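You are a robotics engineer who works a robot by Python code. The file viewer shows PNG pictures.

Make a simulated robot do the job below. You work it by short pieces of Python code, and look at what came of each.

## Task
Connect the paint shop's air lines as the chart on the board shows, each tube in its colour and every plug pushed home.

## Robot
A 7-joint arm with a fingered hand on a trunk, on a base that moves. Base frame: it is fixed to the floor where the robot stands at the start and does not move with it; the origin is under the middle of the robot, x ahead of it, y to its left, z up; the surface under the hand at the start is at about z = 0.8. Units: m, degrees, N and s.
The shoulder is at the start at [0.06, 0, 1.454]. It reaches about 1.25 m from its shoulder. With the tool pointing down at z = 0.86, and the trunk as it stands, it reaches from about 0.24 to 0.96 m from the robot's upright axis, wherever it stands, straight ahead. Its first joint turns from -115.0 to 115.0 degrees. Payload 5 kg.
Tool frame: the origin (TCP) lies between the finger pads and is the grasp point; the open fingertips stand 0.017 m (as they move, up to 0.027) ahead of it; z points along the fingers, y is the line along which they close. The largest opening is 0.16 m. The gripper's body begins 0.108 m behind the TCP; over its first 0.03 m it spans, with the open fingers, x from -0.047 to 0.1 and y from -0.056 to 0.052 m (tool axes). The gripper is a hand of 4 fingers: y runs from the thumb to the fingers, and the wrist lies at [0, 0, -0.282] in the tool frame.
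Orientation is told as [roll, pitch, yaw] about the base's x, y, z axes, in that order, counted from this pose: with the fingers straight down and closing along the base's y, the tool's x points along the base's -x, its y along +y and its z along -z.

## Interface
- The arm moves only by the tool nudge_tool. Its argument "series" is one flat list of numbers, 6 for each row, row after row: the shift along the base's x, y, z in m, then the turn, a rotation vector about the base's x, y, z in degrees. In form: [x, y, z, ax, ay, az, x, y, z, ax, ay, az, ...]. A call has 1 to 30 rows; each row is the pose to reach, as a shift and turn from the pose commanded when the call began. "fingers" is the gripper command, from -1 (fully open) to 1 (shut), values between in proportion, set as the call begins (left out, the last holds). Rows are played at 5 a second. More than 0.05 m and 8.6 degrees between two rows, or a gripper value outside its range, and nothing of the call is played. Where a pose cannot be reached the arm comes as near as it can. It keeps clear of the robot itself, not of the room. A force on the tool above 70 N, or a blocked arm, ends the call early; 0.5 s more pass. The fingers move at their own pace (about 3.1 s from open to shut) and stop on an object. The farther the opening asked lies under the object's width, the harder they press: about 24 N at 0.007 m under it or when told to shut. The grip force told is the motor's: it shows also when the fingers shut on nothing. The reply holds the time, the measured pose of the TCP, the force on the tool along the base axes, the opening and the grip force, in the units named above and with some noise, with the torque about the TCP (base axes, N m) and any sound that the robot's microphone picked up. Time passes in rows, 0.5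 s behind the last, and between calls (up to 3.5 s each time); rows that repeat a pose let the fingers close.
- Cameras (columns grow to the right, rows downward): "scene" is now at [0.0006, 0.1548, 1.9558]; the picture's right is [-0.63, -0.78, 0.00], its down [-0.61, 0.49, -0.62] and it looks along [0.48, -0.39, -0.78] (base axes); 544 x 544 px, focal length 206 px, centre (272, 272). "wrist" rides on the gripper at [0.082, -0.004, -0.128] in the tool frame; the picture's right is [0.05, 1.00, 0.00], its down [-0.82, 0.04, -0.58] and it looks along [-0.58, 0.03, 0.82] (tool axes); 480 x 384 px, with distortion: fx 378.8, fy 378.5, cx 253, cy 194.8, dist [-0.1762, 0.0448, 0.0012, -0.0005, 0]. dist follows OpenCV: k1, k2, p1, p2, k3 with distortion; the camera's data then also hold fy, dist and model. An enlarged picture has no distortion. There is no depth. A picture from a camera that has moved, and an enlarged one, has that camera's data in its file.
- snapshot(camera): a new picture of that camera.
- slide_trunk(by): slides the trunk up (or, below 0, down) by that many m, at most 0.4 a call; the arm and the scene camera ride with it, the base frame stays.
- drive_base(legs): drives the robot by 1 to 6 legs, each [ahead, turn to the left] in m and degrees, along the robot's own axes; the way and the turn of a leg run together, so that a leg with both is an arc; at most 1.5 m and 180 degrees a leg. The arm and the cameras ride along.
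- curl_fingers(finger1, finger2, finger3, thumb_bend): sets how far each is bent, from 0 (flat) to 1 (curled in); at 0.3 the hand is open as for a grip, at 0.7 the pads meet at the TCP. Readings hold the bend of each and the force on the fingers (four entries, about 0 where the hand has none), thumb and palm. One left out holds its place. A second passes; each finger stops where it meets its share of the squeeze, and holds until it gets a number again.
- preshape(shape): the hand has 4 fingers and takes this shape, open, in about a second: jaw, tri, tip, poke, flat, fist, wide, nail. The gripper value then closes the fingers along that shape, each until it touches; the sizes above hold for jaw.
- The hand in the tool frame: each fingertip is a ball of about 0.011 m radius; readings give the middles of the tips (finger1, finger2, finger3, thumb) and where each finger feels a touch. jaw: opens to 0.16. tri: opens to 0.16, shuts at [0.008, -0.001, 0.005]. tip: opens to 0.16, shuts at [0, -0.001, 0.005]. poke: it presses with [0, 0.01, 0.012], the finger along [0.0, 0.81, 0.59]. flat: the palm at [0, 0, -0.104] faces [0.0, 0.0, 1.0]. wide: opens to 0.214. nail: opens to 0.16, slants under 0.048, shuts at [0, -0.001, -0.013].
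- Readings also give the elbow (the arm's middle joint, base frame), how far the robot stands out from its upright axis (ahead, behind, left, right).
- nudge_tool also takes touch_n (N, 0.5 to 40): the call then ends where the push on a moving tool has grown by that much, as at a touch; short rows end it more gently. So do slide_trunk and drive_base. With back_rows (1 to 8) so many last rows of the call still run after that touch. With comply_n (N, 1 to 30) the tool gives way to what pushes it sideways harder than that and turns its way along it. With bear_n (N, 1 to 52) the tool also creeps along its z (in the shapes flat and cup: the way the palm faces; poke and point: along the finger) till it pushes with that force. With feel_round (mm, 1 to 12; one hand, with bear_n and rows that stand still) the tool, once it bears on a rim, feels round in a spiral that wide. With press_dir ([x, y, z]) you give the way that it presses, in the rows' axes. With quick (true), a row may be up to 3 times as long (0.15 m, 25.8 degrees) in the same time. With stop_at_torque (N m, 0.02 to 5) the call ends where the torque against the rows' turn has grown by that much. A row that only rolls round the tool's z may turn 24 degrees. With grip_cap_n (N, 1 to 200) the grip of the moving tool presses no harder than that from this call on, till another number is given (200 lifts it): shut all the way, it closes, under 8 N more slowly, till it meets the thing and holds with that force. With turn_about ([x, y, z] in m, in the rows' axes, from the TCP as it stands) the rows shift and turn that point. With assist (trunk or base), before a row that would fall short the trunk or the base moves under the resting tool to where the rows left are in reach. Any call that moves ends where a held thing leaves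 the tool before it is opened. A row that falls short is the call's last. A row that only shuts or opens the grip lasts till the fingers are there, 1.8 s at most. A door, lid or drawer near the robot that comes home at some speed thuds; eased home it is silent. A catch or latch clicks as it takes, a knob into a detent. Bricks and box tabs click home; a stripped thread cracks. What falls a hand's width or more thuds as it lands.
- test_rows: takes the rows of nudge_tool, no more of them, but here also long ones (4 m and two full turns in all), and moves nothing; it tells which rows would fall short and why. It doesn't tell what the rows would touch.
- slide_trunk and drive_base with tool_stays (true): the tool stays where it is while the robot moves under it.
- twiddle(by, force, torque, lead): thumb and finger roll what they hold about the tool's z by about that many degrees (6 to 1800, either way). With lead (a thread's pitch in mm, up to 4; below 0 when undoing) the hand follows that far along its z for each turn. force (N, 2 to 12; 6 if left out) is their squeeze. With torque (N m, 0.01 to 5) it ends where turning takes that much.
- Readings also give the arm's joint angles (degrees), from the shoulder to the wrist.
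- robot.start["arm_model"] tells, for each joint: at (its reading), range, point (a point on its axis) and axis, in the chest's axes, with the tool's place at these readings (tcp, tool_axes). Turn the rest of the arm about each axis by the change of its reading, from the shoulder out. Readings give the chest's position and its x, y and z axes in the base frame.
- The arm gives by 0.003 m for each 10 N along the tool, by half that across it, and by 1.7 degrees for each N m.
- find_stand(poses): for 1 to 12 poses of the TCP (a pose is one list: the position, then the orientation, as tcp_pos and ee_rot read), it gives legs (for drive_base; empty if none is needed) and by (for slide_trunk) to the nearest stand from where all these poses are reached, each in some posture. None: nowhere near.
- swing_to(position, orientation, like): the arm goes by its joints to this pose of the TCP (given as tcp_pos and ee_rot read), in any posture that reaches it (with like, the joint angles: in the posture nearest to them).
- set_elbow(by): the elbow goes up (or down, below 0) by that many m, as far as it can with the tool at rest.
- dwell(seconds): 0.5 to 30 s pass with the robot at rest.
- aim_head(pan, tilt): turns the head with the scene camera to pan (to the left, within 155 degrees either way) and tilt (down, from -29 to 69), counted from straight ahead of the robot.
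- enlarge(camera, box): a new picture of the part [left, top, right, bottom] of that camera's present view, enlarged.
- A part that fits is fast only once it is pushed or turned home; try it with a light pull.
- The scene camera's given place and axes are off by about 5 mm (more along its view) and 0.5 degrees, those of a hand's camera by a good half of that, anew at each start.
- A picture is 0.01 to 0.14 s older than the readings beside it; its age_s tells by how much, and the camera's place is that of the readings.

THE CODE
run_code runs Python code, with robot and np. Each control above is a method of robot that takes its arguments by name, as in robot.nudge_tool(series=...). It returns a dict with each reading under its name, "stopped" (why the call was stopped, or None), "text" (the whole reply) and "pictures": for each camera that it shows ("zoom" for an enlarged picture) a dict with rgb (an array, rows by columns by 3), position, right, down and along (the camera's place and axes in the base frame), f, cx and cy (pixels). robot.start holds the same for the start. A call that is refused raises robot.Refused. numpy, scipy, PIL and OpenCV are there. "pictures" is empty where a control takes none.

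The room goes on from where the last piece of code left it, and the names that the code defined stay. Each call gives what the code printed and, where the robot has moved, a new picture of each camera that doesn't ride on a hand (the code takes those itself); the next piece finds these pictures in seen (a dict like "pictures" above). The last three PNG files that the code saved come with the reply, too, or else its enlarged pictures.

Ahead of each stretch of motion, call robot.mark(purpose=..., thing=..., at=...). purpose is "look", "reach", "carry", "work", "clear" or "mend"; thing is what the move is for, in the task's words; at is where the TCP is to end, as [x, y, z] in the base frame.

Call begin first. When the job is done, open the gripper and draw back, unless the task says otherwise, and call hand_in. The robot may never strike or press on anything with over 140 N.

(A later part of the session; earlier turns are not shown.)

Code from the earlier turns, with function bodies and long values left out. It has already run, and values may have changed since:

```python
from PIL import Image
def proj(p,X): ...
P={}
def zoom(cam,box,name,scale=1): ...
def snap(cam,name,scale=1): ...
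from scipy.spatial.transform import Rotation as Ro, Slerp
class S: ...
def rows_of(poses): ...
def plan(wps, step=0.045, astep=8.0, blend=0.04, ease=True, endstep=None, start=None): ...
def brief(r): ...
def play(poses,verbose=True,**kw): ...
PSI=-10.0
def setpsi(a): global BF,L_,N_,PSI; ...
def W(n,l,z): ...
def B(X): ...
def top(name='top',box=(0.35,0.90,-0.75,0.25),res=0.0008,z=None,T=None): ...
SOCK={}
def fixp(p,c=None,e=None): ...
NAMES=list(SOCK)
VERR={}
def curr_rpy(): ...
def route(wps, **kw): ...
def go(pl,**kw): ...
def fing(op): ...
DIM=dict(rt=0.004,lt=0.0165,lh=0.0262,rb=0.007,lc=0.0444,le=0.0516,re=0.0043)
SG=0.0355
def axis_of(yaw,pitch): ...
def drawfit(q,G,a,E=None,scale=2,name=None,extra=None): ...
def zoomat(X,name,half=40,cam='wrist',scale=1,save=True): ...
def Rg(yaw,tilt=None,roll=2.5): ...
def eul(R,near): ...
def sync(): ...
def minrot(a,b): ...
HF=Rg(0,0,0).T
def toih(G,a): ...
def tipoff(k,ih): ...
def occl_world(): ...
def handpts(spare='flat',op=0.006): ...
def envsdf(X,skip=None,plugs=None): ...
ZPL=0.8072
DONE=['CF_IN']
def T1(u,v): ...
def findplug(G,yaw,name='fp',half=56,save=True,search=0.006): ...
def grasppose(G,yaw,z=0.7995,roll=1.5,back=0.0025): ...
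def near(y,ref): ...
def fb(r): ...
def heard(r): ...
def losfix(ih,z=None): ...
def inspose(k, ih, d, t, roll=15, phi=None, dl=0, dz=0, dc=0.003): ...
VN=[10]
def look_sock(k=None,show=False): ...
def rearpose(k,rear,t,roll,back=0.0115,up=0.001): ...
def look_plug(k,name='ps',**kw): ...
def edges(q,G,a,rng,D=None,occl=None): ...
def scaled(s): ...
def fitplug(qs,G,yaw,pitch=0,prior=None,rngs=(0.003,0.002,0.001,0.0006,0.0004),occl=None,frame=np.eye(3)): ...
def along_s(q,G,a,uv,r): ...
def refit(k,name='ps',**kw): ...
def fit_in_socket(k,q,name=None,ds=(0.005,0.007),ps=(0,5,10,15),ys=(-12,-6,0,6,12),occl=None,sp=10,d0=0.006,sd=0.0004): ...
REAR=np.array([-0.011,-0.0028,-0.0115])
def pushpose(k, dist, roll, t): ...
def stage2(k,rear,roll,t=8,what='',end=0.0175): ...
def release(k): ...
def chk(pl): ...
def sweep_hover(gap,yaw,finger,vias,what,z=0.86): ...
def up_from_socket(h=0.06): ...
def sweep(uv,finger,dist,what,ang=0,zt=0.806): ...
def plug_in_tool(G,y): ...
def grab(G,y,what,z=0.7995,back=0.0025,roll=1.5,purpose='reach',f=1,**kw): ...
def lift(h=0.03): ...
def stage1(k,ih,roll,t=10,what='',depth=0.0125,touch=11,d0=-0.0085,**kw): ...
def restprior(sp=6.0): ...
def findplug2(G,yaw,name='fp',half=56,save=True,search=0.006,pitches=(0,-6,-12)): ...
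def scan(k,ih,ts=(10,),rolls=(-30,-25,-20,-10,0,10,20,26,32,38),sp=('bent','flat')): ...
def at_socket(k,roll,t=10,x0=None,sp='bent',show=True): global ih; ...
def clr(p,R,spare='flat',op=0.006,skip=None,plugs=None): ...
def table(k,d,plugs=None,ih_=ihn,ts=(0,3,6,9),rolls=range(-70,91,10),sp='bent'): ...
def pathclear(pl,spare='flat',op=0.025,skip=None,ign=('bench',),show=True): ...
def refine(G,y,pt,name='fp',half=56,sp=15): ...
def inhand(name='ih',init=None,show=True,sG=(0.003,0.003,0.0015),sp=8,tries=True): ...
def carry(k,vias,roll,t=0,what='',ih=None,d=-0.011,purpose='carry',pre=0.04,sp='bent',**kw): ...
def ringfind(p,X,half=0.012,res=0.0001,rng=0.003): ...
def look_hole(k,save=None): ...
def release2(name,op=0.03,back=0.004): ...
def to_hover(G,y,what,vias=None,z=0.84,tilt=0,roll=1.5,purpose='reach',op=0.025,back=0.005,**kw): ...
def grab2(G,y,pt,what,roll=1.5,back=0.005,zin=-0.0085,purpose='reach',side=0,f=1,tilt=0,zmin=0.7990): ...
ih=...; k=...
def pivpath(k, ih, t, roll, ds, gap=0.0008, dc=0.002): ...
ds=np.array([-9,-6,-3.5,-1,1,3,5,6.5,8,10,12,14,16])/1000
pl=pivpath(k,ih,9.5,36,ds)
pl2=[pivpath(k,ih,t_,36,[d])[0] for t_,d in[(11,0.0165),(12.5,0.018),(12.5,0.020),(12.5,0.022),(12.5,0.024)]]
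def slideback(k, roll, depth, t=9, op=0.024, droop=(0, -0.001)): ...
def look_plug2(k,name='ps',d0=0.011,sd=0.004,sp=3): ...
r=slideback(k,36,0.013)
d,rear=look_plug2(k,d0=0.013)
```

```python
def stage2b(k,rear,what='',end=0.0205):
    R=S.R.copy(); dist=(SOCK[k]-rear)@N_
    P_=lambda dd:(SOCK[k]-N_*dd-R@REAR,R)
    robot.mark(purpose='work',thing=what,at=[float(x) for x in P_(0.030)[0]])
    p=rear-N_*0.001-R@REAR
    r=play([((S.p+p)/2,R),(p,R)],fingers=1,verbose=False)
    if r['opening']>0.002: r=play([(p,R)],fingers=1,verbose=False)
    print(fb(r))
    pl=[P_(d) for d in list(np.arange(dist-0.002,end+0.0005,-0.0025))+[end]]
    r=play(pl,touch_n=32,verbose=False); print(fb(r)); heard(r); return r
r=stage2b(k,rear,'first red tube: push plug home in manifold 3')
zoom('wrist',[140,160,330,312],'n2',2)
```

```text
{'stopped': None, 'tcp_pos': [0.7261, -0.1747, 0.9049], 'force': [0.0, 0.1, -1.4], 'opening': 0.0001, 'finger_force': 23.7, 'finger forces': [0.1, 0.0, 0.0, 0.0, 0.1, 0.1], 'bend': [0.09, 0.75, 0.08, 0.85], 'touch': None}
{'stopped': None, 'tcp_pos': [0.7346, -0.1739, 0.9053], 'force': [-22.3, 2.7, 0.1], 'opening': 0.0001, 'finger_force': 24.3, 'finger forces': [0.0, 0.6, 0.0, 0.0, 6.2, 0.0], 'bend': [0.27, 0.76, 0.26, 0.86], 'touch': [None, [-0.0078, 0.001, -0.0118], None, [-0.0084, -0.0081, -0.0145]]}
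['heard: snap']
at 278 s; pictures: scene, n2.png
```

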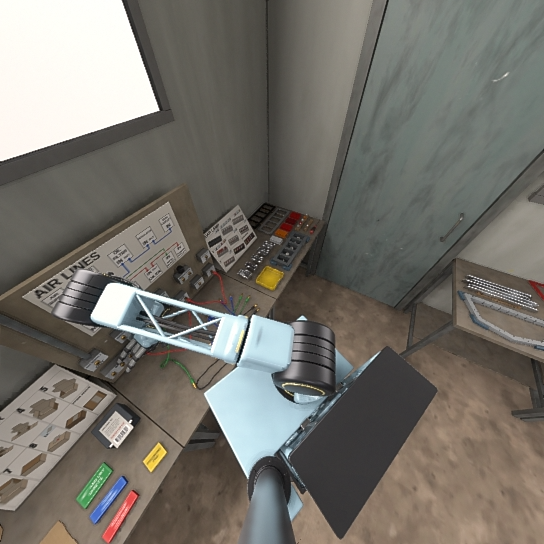

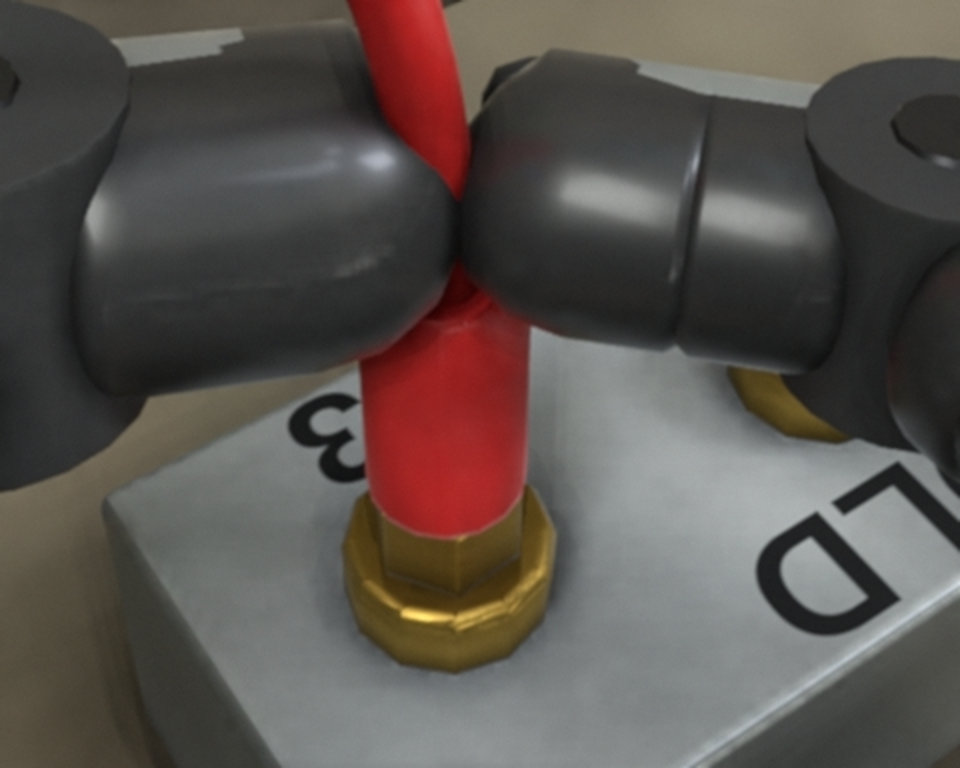

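```python
DONE.append('M3')
def release3(name,op=0.026):
    p=S.p-N_*0.02
    robot.mark(purpose='clear',thing='plug seated in '+name,at=[float(x) for x in p-S.R[:,2]*0.02])
    pl=[(S.p-N_*0.006,S.R),(S.p-N_*0.013,S.R),(S.p-N_*0.018-S.R[:,2]*0.006,S.R),(S.p-N_*0.022-S.R[:,2]*0.02,S.R)]
    r=play(pl,fingers=fing(op),verbose=False); print(fb(r)); heard(r); S.rpy=curr_rpy(); return r
release3('manifold 3')
G=W(0.505,-0.078,ZPL); y=162+PSI
r=to_hover(G,y,'green tube: loose plug',vias=[(W(0.66,-0.07,0.99),[20,-4,10]),(W(0.55,-0.07,0.97),[4,0,95])])
G,y,pt=findplug2(G,y,search=0.01)
ihn=(np.array([-0.005,-0.0015,-0.007]),0,-1)
for sp in('bent','flat'):
  for t in(7,9,11,13):
    print(sp,t,' '.join('%d:%.0f'%(ro,clr(*inspose('M2',ihn,0.012,t,ro),sp,skip='M2')[0]*1000) for ro in range(-75,70,5)))
```

```text
{'stopped': None, 'tcp_pos': [0.7174, -0.1832, 0.9235], 'force': [-0.4, 1.0, 1.0], 'opening': 0.0263, 'finger_force': 0.1, 'finger forces': [0.0, 0.1, 0.1, 0.1, 0.1, 0.0], 'bend': [0.02, 0.69, 0.01, 0.54], 'touch': None}
clear 6 33 62 74 77 80 86 95 101 104 107 111 117 126 131 135 140 149 160 157 151 132 126 plugCF_IN
23 {'stopped': None, 'clock': 283.9, 'tcp_pos': [0.4858, -0.1619, 0.8421], 'ee_rot': [1.7, 0.1, 152.8], 'force': [0.6, 0.2, -0.5], 'moment': [-0.01, 0.0, 0.01], 'opening': 0.0256, 'finger_force': 0.1, 'joint angles': [-39.2, 69.2, 3.7, 116.1, -131.4, 6.5, -102.3]}
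plug [ 0.5076 -0.0678  0.8071] yaw 159.5 pitch -1.1 inl 0.98 score 59
plug [ 0.5077 -0.0678  0.8074] yaw 159.5 pitch -1.3 inl 0.98 score 59
bent 7 -75:1 -70:2 -65:-0 -60:-1 -55:-2 -50:-3 -45:-4 -40:-5 -35:-6 -30:-7 -25:-8 -20:-9 -15:-10 -10:-11 -5:-12 0:-13 5:-14 10:-17 15:-17 20:-15 25:-11 30:-8 35:-4 40:-0 45:2 50:2 55:4 60:6 65:1
bent 9 -75:4 -70:4 -65:3 -60:1 -55:0 -50:-1 -45:-2 -40:-3 -35:-5 -30:-6 -25:-7 -20:-8 -15:-9 -10:-11 -5:-12 0:-13 5:-15 10:-17 15:-17 20:-14 25:-10 30:-7 35:-3 40:1 45:5 50:7 55:9 60:12 65:1
bent 11 -75:4 -70:5 -65:5 -60:4 -55:3 -50:1 -45:-0 -40:-2 -35:-3 -30:-4 -25:-6 -20:-7 -15:-9 -10:-10 -5:-12 0:-13 5:-16 10:-17 15:-16 20:-13 25:-10 30:-6 35:-2 40:2 45:6 50:10 55:14 60:13 65:1
bent 13 -75:3 -70:4 -65:5 -60:6 -55:5 -50:4 -45:2 -40:-0 -35:-2 -30:-3 -25:-5 -20:-6 -15:-9 -10:-10 -5:-12 0:-14 5:-16 10:-16 15:-15 20:-12 25:-9 30:-5 35:-1 40:3 45:7 50:11 55:14 60:13 65:1
flat 7 -75:-19 -70:-16 -65:-11 -60:-6 -55:-2 -50:-3 -45:-4 -40:-4 -35:-5 -30:-6 -25:-6 -20:-6 -15:-4 -10:-5 -5:-9 0:-12 5:-14 10:-17 15:-17 20:-15 25:-11 30:-8 35:-4 40:-0 45:2 50:-0 55:-1 60:-1 65:-1
flat 9 -75:-20 -70:-16 -65:-12 -60:-7 -55:-2 -50:-0 -45:-1 -40:-3 -35:-3 -30:-4 -25:-5 -20:-5 -15:-4 -10:-6 -5:-10 0:-13 5:-15 10:-17 15:-17 20:-14 25:-10 30:-7 35:-3 40:1 45:4 50:0 55:-1 60:-1 65:-1
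flat 11 -75:-20 -70:-17 -65:-13 -60:-9 -55:-3 -50:2 -45:1 -40:-1 -35:-2 -30:-3 -25:-4 -20:-4 -15:-4 -10:-7 -5:-11 0:-13 5:-16 10:-17 15:-16 20:-13 25:-10 30:-6 35:-2 40:2 45:4 50:0 55:-0 60:-0 65:-0
flat 13 -75:-21 -70:-18 -65:-14 -60:-10 -55:-4 -50:2 -45:3 -40:1 -35:-0 -30:-1 -25:-2 -20:-3 -15:-5 -10:-8 -5:-12 0:-14 5:-16 10:-16 15:-15 20:-12 25:-9 30:-5 35:-1 40:3 45:5 50:1 55:-0 60:-0 65:-0
at 284 s; pictures: scene, n1.png, fp.png
```

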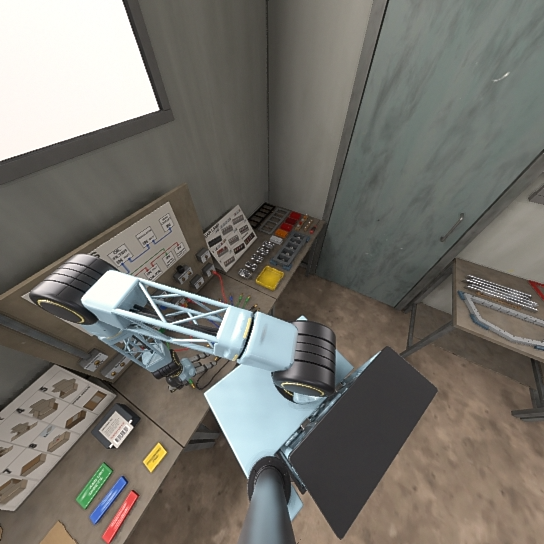

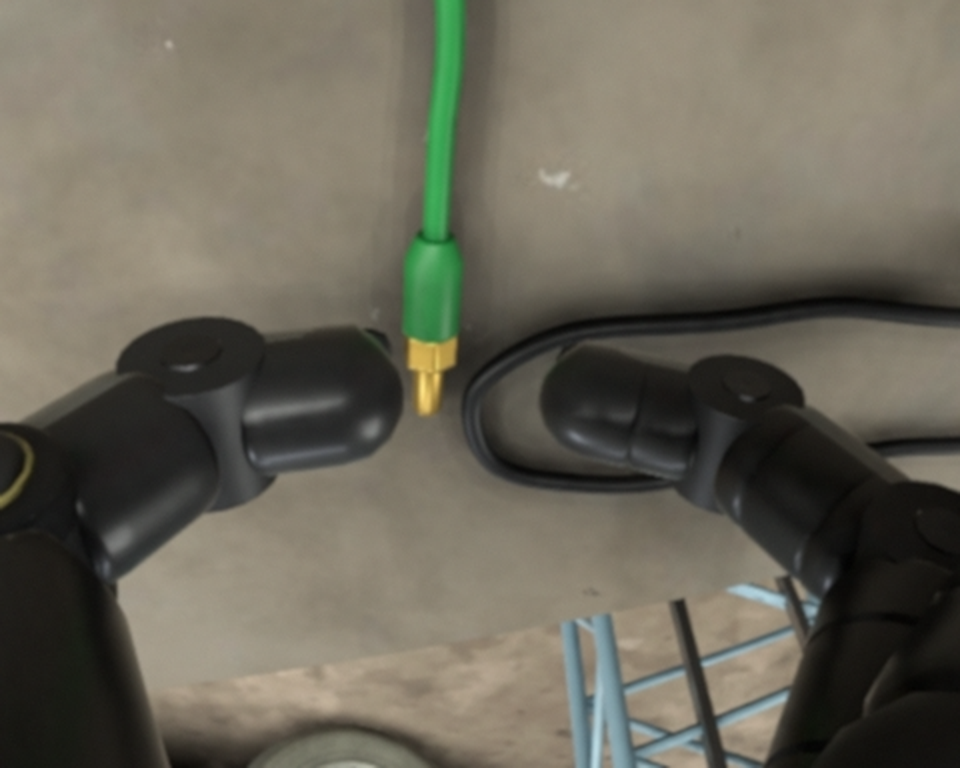

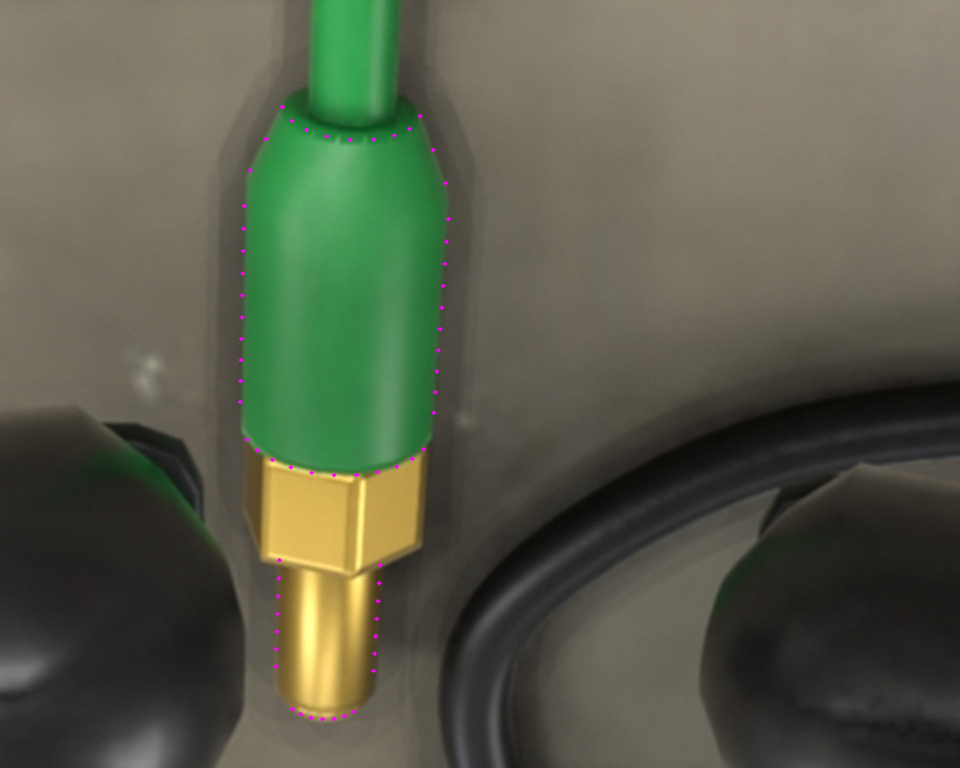

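```python
PARTS={'f2':slice(0,21),'th':slice(21,42),'f1':slice(42,63),'f3':slice(63,84),'palm':slice(84,None)}
def parts(p,R,spare='bent',op=0.006,skip=None,plugs=None):
    X,rr=handpts(spare,op); o=envsdf(p+X@R.T,skip,plugs); s=''
    for nm,sl in PARTS.items():
        d,k_=min((float((v-rr)[sl].min()),k_) for k_,v in o.items())
        if d<0.012: s+='%s-%s %.0f  '%(nm,k_,d*1000)
    return s
for ro in(-70,-65,-60,-50,-40,-30,-20,-12):
    for t,d in((10,0.010),(10,0.012)):
        print(ro,t,d,parts(*inspose('M2',ihn,d,t,ro),'bent',0.005,'M2'))
for ro in(-50,-60,-68):
    p,R=inspose('M2',ihn,0.012,10,ro)
    pl=route([(W(.56,-.02,.92),[0,0,100]),(W(.64,0,.93),[-20,0,20]),(p-N_*0.04,eul(R,0)),(p,eul(R,0))],step=0.14,astep=24,ease=False)
    print(ro,robot.test_rows(series=rows_of(pl))['text'])
```

```text
-70 10 0.01 f1-bench 5  f3-bossM_IN 8  palm-bossM_IN 8  
-70 10 0.012 f1-bench 5  f3-bossM_IN 6  palm-bossM_IN 7  
-65 10 0.01 f1-bench 6  f3-bossM_IN 6  palm-bossM_IN 10  
-65 10 0.012 f1-bench 6  f3-bossM_IN 4  palm-bossM_IN 9  
-60 10 0.01 f1-bench 8  f3-bossM_IN 4  
-60 10 0.012 f1-bench 8  f3-bossM_IN 2  palm-bossM_IN 12  
-50 10 0.01 f3-bossM_IN 2  palm-bossAS 10  
-50 10 0.012 f3-bossM_IN 0  palm-bossAS 8  
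-40 10 0.01 f3-bossM_IN -1  palm-bossAS 12  
-40 10 0.012 f3-bossM_IN -3  palm-bossAS 10  
-30 10 0.01 th-plugM3 7  f3-bossM_IN -3  palm-bossAS 12  
-30 10 0.012 th-plugM3 7  f3-bossM_IN -5  palm-bossAS 10  
-20 10 0.01 th-plugM3 -0  f3-bossM_IN -5  palm-bossAS 12  
-20 10 0.012 th-plugM3 0  f3-bossM_IN -7  palm-bossAS 10  
-12 10 0.01 th-plugM3 -6  f3-bossM_IN -8  palm-bossAS 10  
-12 10 0.012 th-plugM3 -5  f3-bossM_IN -10  palm-bossAS 8  
-50 every row is in reach
fingertips at the last pose, as now bent (base frame): [[0.735, -0.062, 0.816], [0.754, -0.129, 0.896], [0.795, -0.063, 0.823], [0.749, -0.158, 0.934]]
-60 every row is in reach
fingertips at the last pose, as now bent (base frame): [[0.732, -0.08, 0.804], [0.753, -0.133, 0.894], [0.792, -0.08, 0.81], [0.749, -0.155, 0.936]]
-68 every row is in reach
fingertips at the last pose, as now bent (base frame): [[0.729, -0.096, 0.796], [0.753, -0.136, 0.892], [0.789, -0.095, 0.801], [0.75, -0.152, 0.937]]
at 284 s; pictures: scene
```

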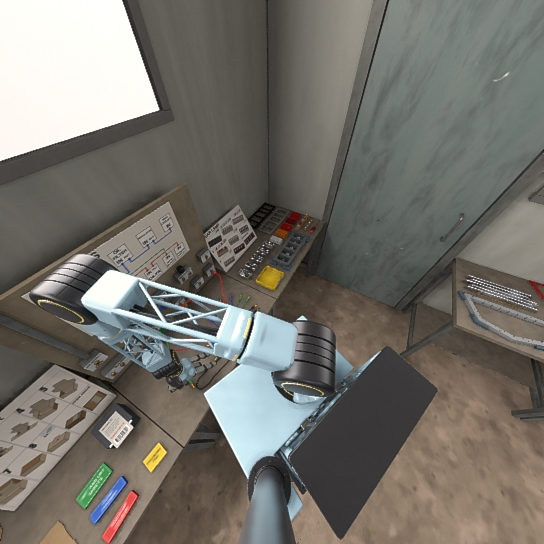

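```python
def handrot(ih,t,roll,yw=0):
    G,y,pp=ih; return Rg(PSI,-t,roll)@Ro.from_euler('z',-yw,degrees=True).as_matrix()@minrot(HF@axis_of(y,pp),HF[:,0])
def pivpath(k,ih,t,roll,ds,yw=0,gap=0.0008,dc=0.002):
    G,y,pp=ih; a=HF@axis_of(y,pp); Rh=handrot(ih,t,roll,yw); ax=Rh@a
    s=(np.array([0,G[1],-0.0128])-G)@a if pp<-12 else -G[0]/a[0]
    C=G+a*s; Lp=SG-s; lat=ax-N_*(ax@N_); th0=np.arcsin(np.linalg.norm(lat)); lat=lat/max(np.linalg.norm(lat),1e-9); out=[]
    for d in ds:
        th=min(th0,np.arcsin(min(1,gap/max(d,1e-6)))*np.clip((0.016-d)/0.008,0,1)); u=N_*np.cos(th)+lat*np.sin(th); m=max(dc,d/2)
        tip=SOCK[k]+N_*m+u*(d-m)/np.cos(th); out.append((tip-u*Lp-Rh@C,Rh))
    return out
def carry(k,vias,roll,t=0,what='',ih=None,d=-0.011,purpose='carry',pre=0.03,sp='bent',yw=0,dry=False,**kw):
    sync()
    p1,R1=pivpath(k,ih,t,roll,[d],yw)[0]; e1=eul(R1,vias[-1][1][2] if vias else curr_rpy()[2])
    kw=dict(dict(blend=0.02,astep=8.3,step=0.036),**kw)
    pl=route(vias+[(p1-N_*pre+[0,0,0.002],e1),(p1,e1)],**kw)
    if pathclear(pl,sp,0.006,skip=k,ign=())<0.001: return None
    if not chk(pl) or dry: return None
    robot.mark(purpose=purpose,thing=what,at=[float(x) for x in p1])
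    r=go(pl,verbose=False); print(len(pl),brief(r)); print(fb(r)); heard(r); return r
def pick(G,y,pt,what,k,**kw):
    global ih
    r=grab2(G,y,pt,what,**kw)
    if r is None or r['stopped']: return False
    ih=inhand('ih0',init=S.g0,sG=(0.001,0.003,0.0007),sp=2,tries=False,show=False)
    robot.mark(purpose='carry',thing=what+' to '+k,at=[float(x) for x in SOCK[k]-N_*0.05])
    r=play([(S.p+[0,0,z],S.R) for z in (0.004,0.012,0.025)],verbose=False); print(fb(r))
    ih=inhand('ih',init=ih,sG=(0.0005,0.003,0.003),sp=2,tries=False)
    return S.ihq[1]>20 and r['touch'] is not None
def at_socket(k,name='n1'):
    global ih
    look_hole(k); ih=inhand('ih',init=ih,sG=(0.0005,0.003,0.002),sp=2,tries=False); tipoff(k,ih); snap('wrist',name,2)
k='M2'
if pick(G,y,pt,'green tube: loose plug','manifold 2' and k):
    r=carry(k,[(W(.53,-.03,0.89),[0,0,125]),(W(.59,.02,0.93),[-8,0,70]),(W(.66,.0,0.93),[-30,-4,15])],-42,t=9,yw=2.5,what='green tube: plug to manifold 2',ih=ih)
    if r: at_socket(k); top('top1')
```

```text
{'stopped': None, 'tcp_pos': [0.4908, -0.1575, 0.7995], 'force': [0.5, -1.3, 0.2], 'opening': 0.0256, 'finger_force': 0.0, 'finger forces': [0.0, 0.0, 0.0, 0.0, 0.1, 0.0], 'bend': [0.02, 0.69, 0.01, 0.55], 'touch': None}
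{'stopped': None, 'tcp_pos': [0.4917, -0.1562, 0.8016], 'force': [0.3, 0.1, 2.3], 'opening': 0.0057, 'finger_force': 22.8, 'finger forces': [0.0, 16.8, 0.5, 0.0, 16.8, 0.0], 'bend': [0.12, 0.74, 0.12, 0.87], 'touch': [None, [-0.0004, 0.0052, -0.006], [-0.0301, 0.1126, 0.005], [0.0004, -0.0074, -0.0081]]}
expected in hand [-6.  -3.5 -7.7] [ 0.2 -1.4]
in hand G [-4.9 -1.8 -7.1] yaw -0.0 pitch -0.7 inl 0.95 score 33 scale 0.991
{'stopped': None, 'tcp_pos': [0.4923, -0.158, 0.8253], 'force': [0.5, -0.6, -0.7], 'opening': 0.0043, 'finger_force': 23.7, 'finger forces': [0.0, 20.0, 0.1, 0.0, 19.2, 0.1], 'bend': [0.27, 0.74, 0.26, 0.87], 'touch': [None, [-0.0006, 0.0049, -0.0056], None, [-0.0006, -0.0069, -0.0085]]}
in hand G [-5.3 -1.7 -6.2] yaw -0.1 pitch -0.4 inl 0.95 score 34 scale 0.991
clear 20 41 62 76 80 84 88 92 96 99 99 94 89 84 79 75 70 64 50 35 20 17 plugM3
22 {'stopped': None, 'clock': 294.9, 'tcp_pos': [0.7305, -0.1495, 0.9067], 'ee_rot': [-42.5, -5.1, -1.2], 'force': [-0.3, 0.4, -0.4], 'moment': [0.0, -0.01, 0.0], 'opening': 0.0042, 'finger_force': 24.1, 'joint angles': [-51.1, 79.6, 4.9, 72.0, -55.6, 59.6, -22.9]}
{'stopped': None, 'tcp_pos': [0.7305, -0.1495, 0.9067], 'force': [-0.3, 0.4, -0.4], 'opening': 0.0042, 'finger_force': 24.1, 'finger forces': [0.0, 21.0, 0.0, 0.0, 20.1, 0.1], 'bend': [0.27, 0.74, 0.27, 0.86], 'touch': [None, [0.0002, 0.0042, -0.0049], None, [0.0001, -0.0065, -0.007]]}
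hole M2 score 0.60 offset [-0.   1.7  1.7]
in hand G [-5.6 -2.  -5.5] yaw 0.1 pitch 2.3 inl 0.93 score 34 scale 0.990
tip from mouth (n,l,z) mm [-8.8 -2.6  0.9] plug yaw 10.0 pitch 6.7
at 295 s; pictures: scene, ih.png, n1.png, top1.png
```

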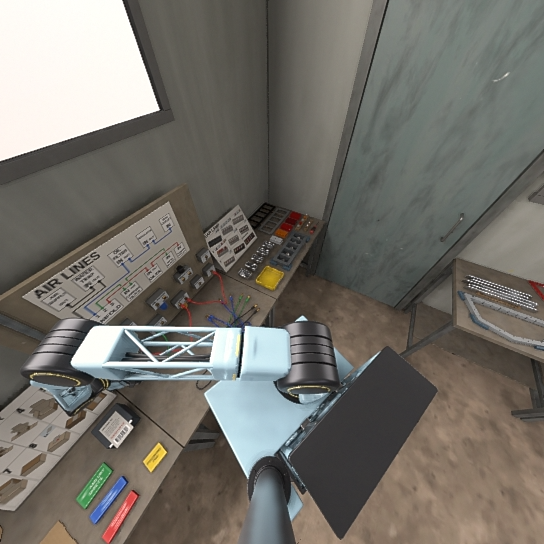

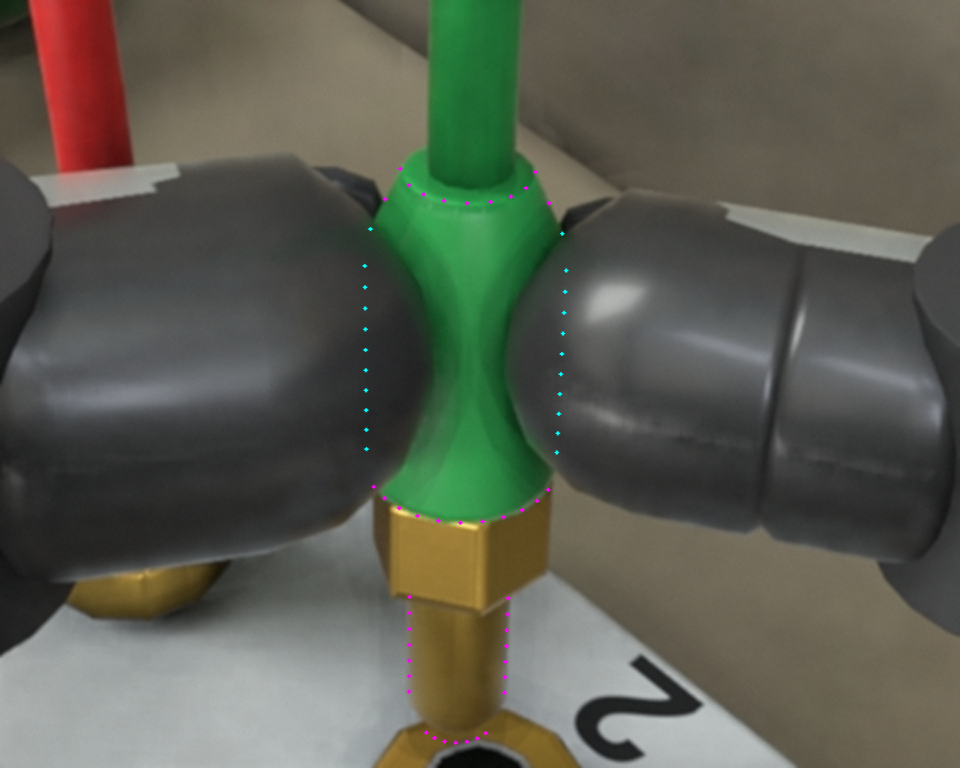

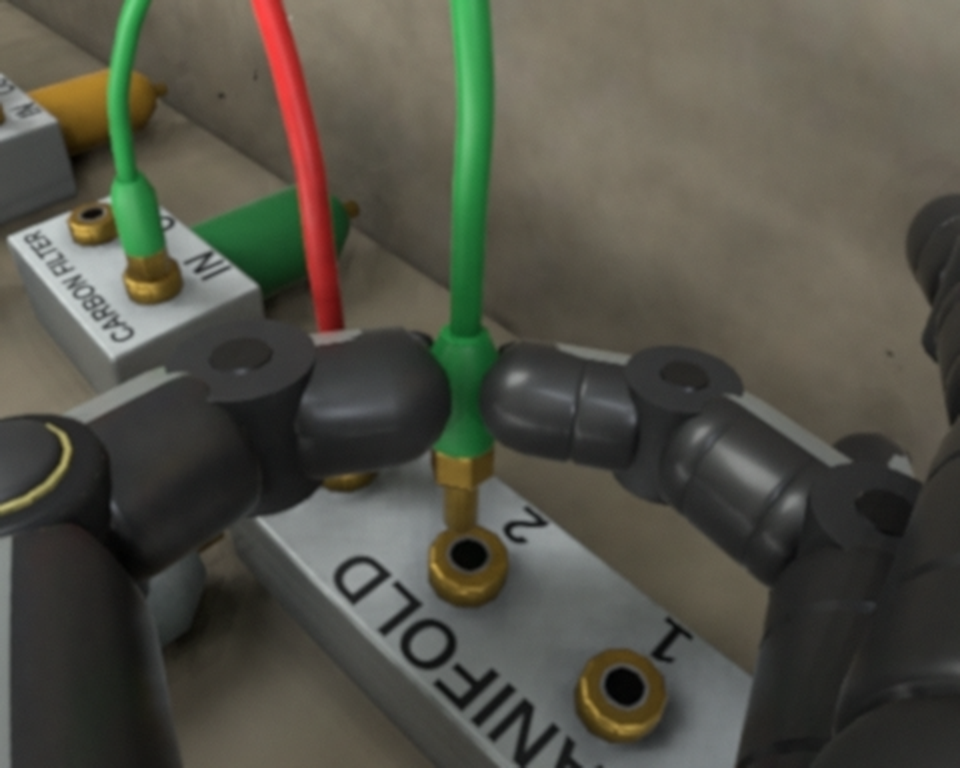

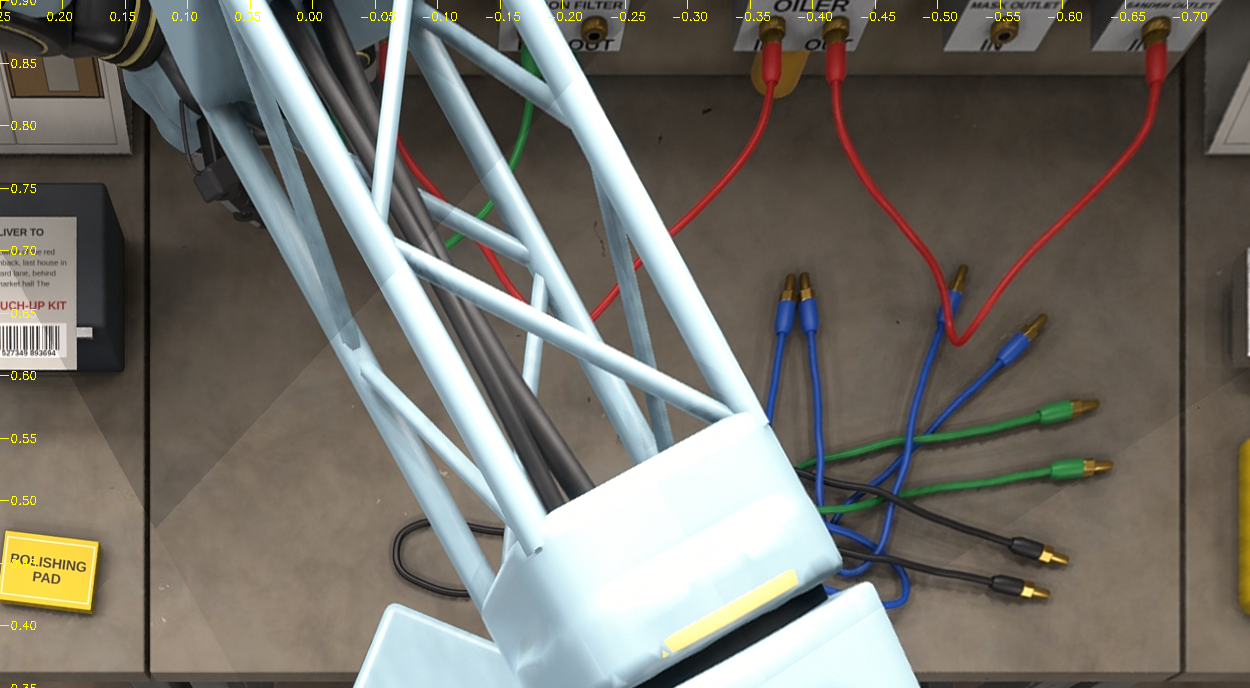

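```python
def look_hole(k,save=None,others=True):
    # camera offset from the rings of all free sockets in view; the target's own ring is matched exactly
    base=sync(); q0=fixp(base); rows=[]; sk=0
    for n_ in NAMES:
        if n_ in DONE or (n_!=k and not others): continue
        d=SOCK[n_]-q0['position']; L=np.linalg.norm(d)
        if d@q0['along']<0.6*L or L>0.3: continue
        u,v=proj(q0,SOCK[n_])
        if not(15<u<465 and 15<v<369): continue
        p=zoomat(SOCK[n_],'tmp',24,save=False); f=ringfind(p,SOCK[n_],rng=0.004)
        if f is None: continue
        if n_==k: sk=f[1]
        if n_==k and save: Image.fromarray(f[2]).save(save+'.png')
        if f[1]>(0.15 if n_==k else 0.42): rows.append((n_,d/L,f[3]-SOCK[n_],f[1],np.linalg.norm(SOCK[n_]-SOCK[k])))
    A=[np.eye(3)/0.0015]; b=[np.zeros(3)]
    for n_,u,o,s,dist in rows:
        M=np.eye(3)-np.outer(u,u); w=1/np.hypot(0.00003 if n_==k else 0.00025,dist*0.002); A.append(M*w); b.append(M@o*w)
    o=np.linalg.lstsq(np.vstack(A),np.concatenate(b),rcond=None)[0]
    print('holes',[(n_,round(s,2),(B(o_)*1000).round(1)[1:].tolist()) for n_,u,o_,s,_ in rows],'offset',(B(o)*1000).round(1))
    if sk>0.15: S.off=o
    S.p=S.p-S.off; return sk
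look_hole(k)
ih=inhand('ih',init=(ih[0],0.1,0.3),sG=(0.0005,0.003,0.002),sp=0.3,tries=False); tipoff(k,ih)
```

```text
holes [('M1', 0.6, [1.5, 1.8]), ('M2', 0.6, [1.7, 1.7])] offset [0.6 1.4 1.4]
in hand G [-5.4 -2.  -5.8] yaw 0.1 pitch 0.6 inl 0.90 score 32 scale 0.995
tip from mouth (n,l,z) mm [-9.5 -2.9  0.7] plug yaw 8.8 pitch 5.6
at 295 s; pictures: ih.png
```

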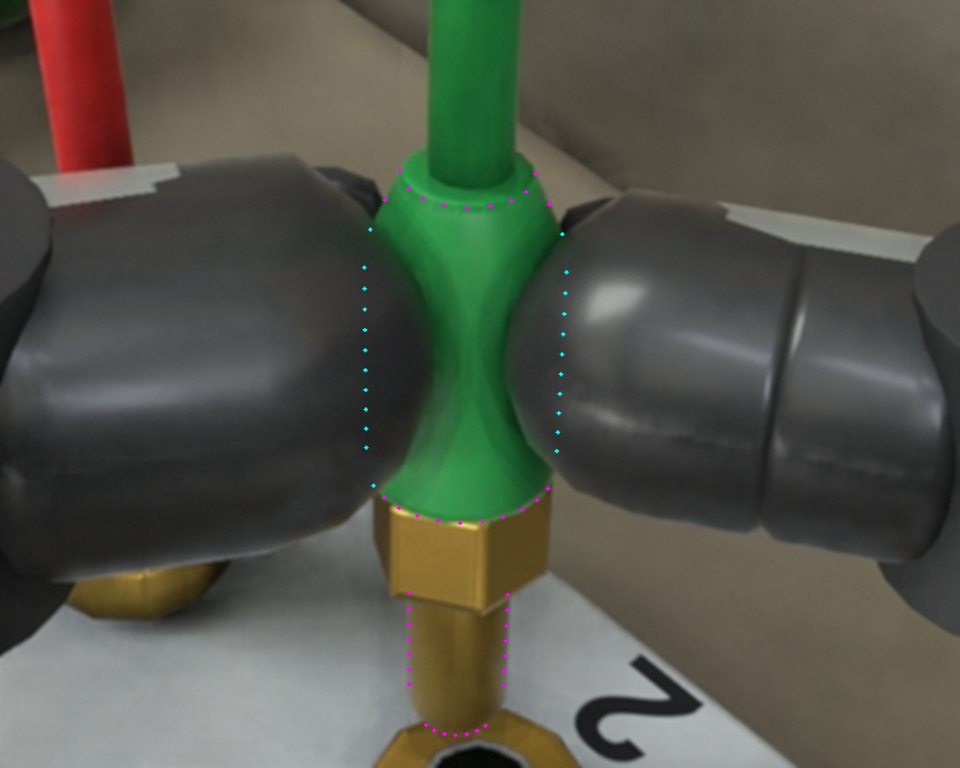

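```python
def enter(k,t,roll,what,yw=0,dend=0.015,touch=17,sp='bent',dstart=-0.009):
    ds1=[d for d in np.array([-7,-4.5,-2,0.5,3,5])/1000 if d>dstart]; ds2=list(np.arange(0.0068,dend-0.0005,0.002))+[dend]
    pl1=pivpath(k,ih,t,roll,ds1,yw); pl2=pivpath(k,ih,t,roll,ds2,yw)
    pathclear(pl1+[(p-N_*min(0.0045,max(0,d-0.006)*0.6),R) for (p,R),d in zip(pl2,ds2)],sp,0.005,skip=k)
    robot.mark(purpose='work',thing=what,at=[float(x) for x in pl2[-1][0]])
    r=play(pl1,touch_n=5,verbose=False); print(fb(r)); heard(r)
    if r['stopped']: zoom('wrist',[140,160,330,312],'n2',2); return None
    r=play(pl2,touch_n=touch,verbose=False); print(fb(r)); heard(r)
    if r['stopped']: sync(); S.p=S.p-S.off
    zoom('wrist',[140,160,330,312],'n2',2); return r
r=enter(k,9,-42,'green tube: plug into manifold 2',yw=2.5)
```

```text
clear 17 16 13 11 8 6 5 4 3 2 1 bossM_IN
{'stopped': "stopped in row 6: the force on the tool changed by as much as was asked; the commanded pose now lies on the row's line, as far along as the tool got", 'tcp_pos': [0.7428, -0.1479, 0.9054], 'force': [-2.1, -0.3, 1.2], 'opening': 0.0042, 'finger_force': 24.0, 'finger forces': [0.1, 21.9, 0.0, 0.1, 22.7, 0.1], 'bend': [0.27, 0.74, 0.27, 0.86], 'touch': [None, [0.0009, 0.005, -0.0049], None, [0.0005, -0.0074, -0.0061]]}
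at 297 s; pictures: scene, n2.png
```

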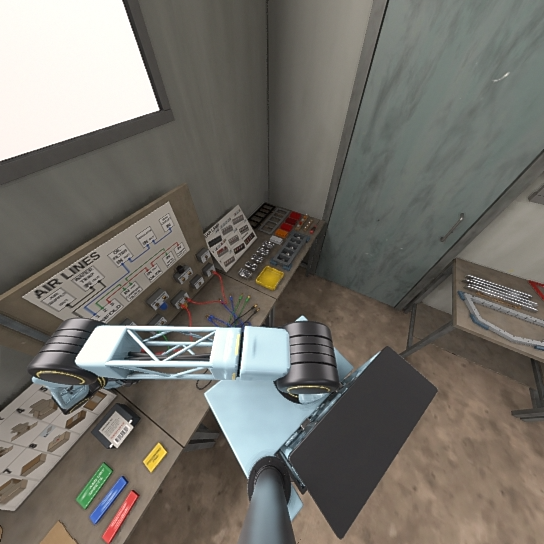

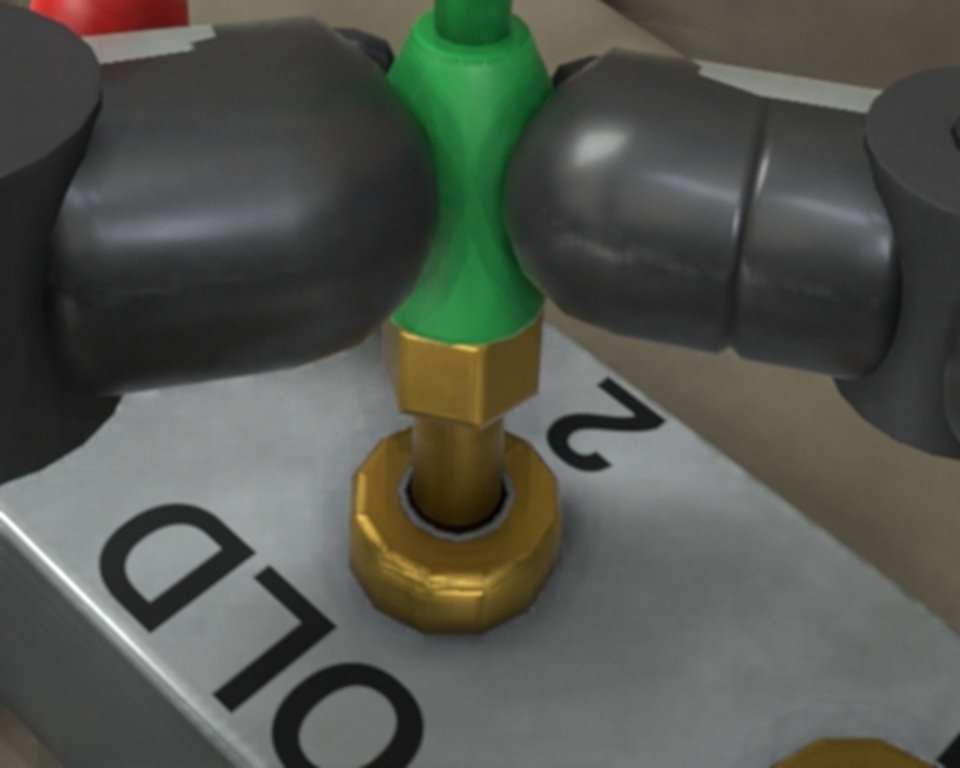

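```python
sync(); S.p=S.p-S.off; tipoff(k,ih)
ds=np.array([3,5,6.8,8.8,10.8,12.8,15])/1000
pl=[(p+np.array([0,0,0.0007])*np.clip((0.012-d)/0.006,0,1),R) for (p,R),d in zip(pivpath(k,ih,9,-42,ds,2.5),ds)]
r=play(pl,touch_n=16,verbose=False); print(fb(r)); heard(r)
if r['stopped']: sync(); S.p=S.p-S.off
zoom('wrist',[140,160,330,312],'n2',2)
```

```text
tip from mouth (n,l,z) mm [ 3.6 -0.2 -1.5] plug yaw 7.9 pitch 5.2
{'stopped': None, 'tcp_pos': [0.75, -0.1447, 0.9088], 'force': [-13.7, -0.7, -1.5], 'opening': 0.004, 'finger_force': 24.2, 'finger forces': [0.1, 18.9, 2.0, 0.0, 23.5, 0.1], 'bend': [0.27, 0.74, 0.27, 0.59], 'touch': [None, [-0.0012, 0.0039, -0.0044], [-0.0405, 0.072, -0.0583], [-0.0027, -0.008, -0.0049]]}
at 299 s; pictures: scene, n2.png
```

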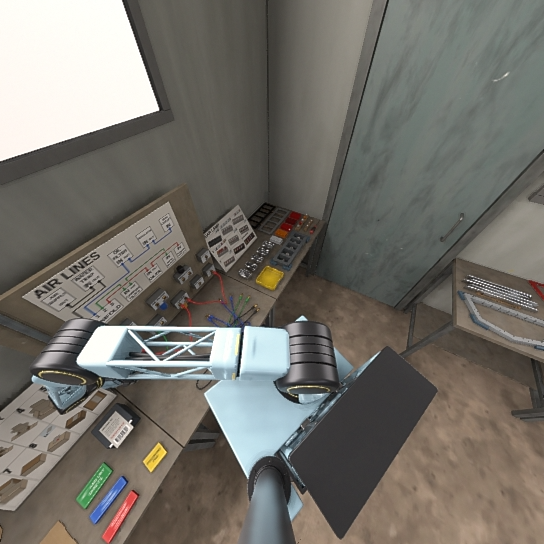

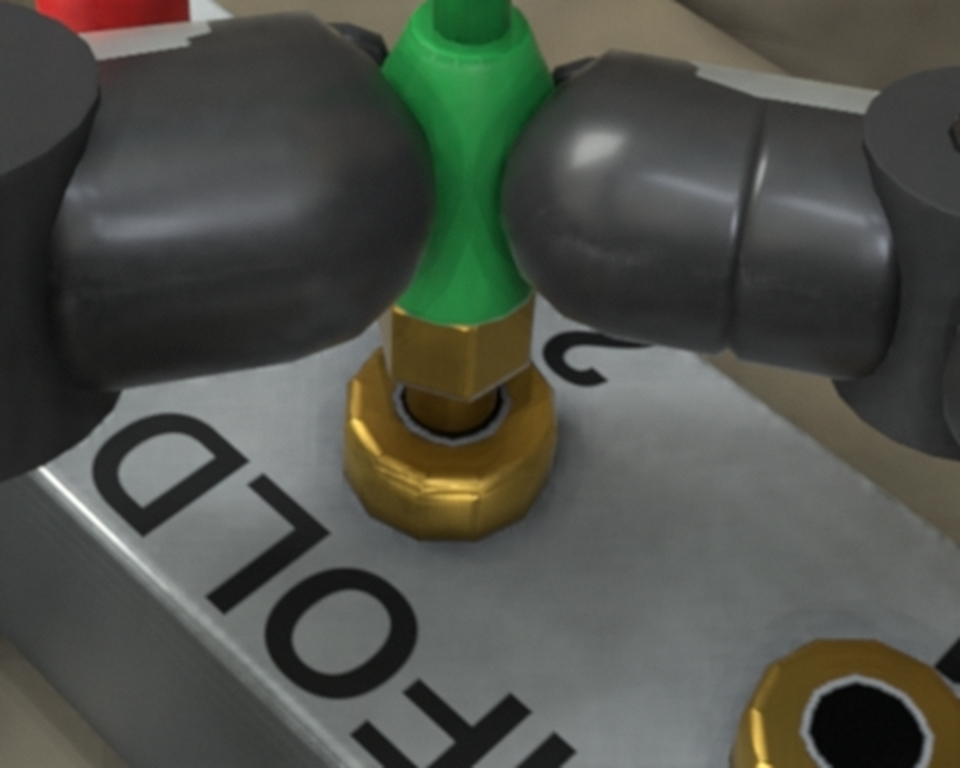

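```python
def slideback(k,depth,op=0.022,R=None):
    R=S.R.copy() if R is None else R
    rear=SOCK[k]-N_*(0.0502-depth)+np.array([0,0,-0.001]); p=rear-N_*0.002-R@REAR; p0=S.p.copy()
    pl=[(p0-N_*0.003,S.R),(p0-N_*0.005,S.R)]+plan([(p,R)],step=0.009,astep=3,start=(p0-N_*0.005,S.R))
    pathclear(pl[2:],'flat',op,skip=k,ign=())
    r=play(pl,fingers=fing(op),verbose=False); print(fb(r)); heard(r); return r
r=slideback(k,0.010)
d,rear=look_plug2(k,d0=0.010)
```

```text
clear 7 14 16 16 bossM_IN
{'stopped': None, 'tcp_pos': [0.7297, -0.1445, 0.9026], 'force': [0.2, 0.3, 0.1], 'opening': 0.0234, 'finger_force': 0.0, 'finger forces': [0.1, 0.0, 0.1, 0.1, 0.1, 0.0], 'bend': [0.03, 0.7, 0.01, 0.55], 'touch': None}
M2 depth 9.5 mm yaw 2.1 pitch 2.0 inl 1.00 score 39
rear in tool [-11.2  -3.2 -10.7]
at 301 s; pictures: scene, ps.png
```

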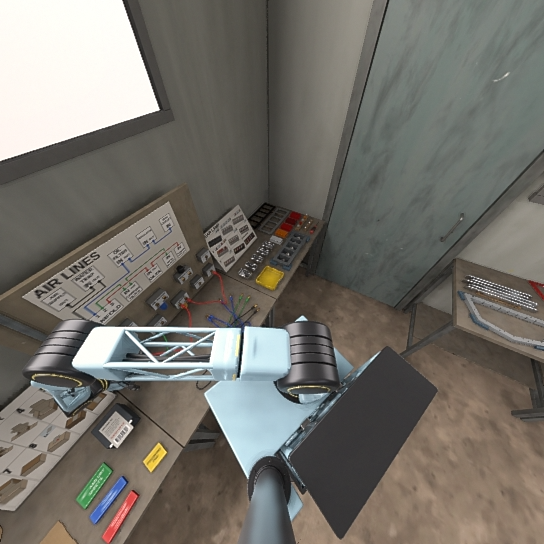

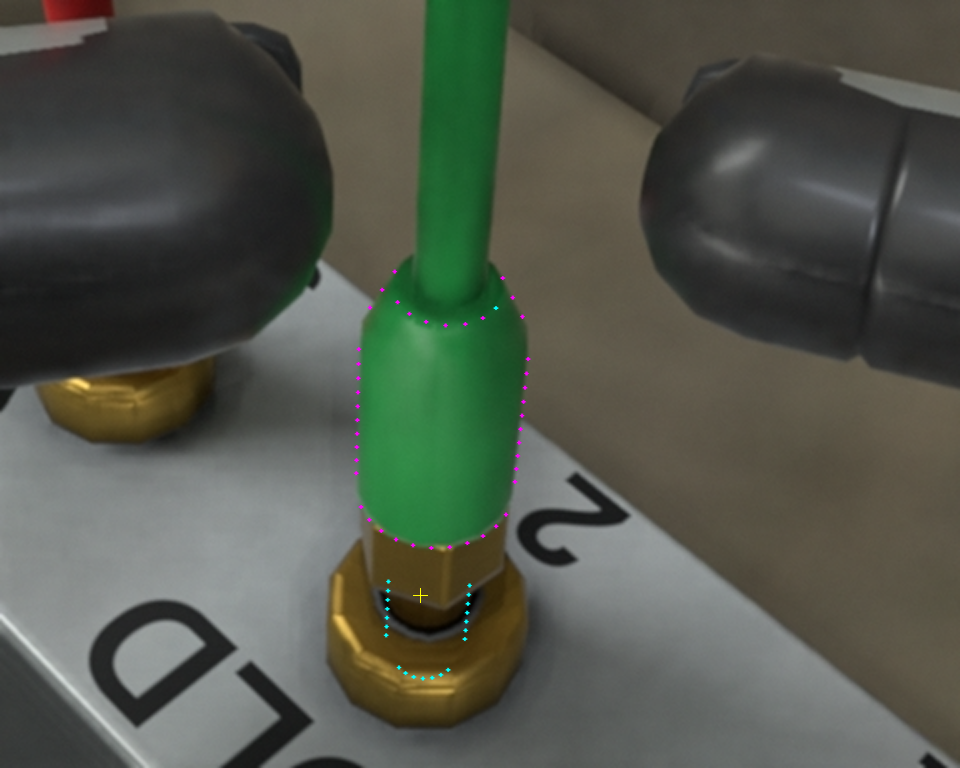

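```python
r=stage2b(k,rear,'green tube: push plug home in manifold 2')
zoom('wrist',[140,160,330,312],'n2',2)
top('top1',box=(0.35,0.80,-0.72,-0.15),res=0.0005)
```

```text
{'stopped': None, 'tcp_pos': [0.7286, -0.1444, 0.9015], 'force': [-0.4, -1.1, -0.7], 'opening': 0.0, 'finger_force': 24.5, 'finger forces': [0.0, 0.1, 0.0, 0.1, 0.0, 0.0], 'bend': [0.07, 0.76, 0.08, 0.85], 'touch': None}
{'stopped': None, 'tcp_pos': [0.7387, -0.1449, 0.9052], 'force': [-24.8, 1.5, 2.7], 'opening': 0.0, 'finger_force': 23.7, 'finger forces': [0.0, 1.4, 0.1, 0.0, 8.4, 0.1], 'bend': [0.27, 0.76, 0.26, 0.86], 'touch': [None, [-0.0084, 0.0015, -0.0114], None, [-0.0073, -0.008, -0.0118]]}
['heard: snap']
at 304 s; pictures: scene, n2.png, top1.png
```

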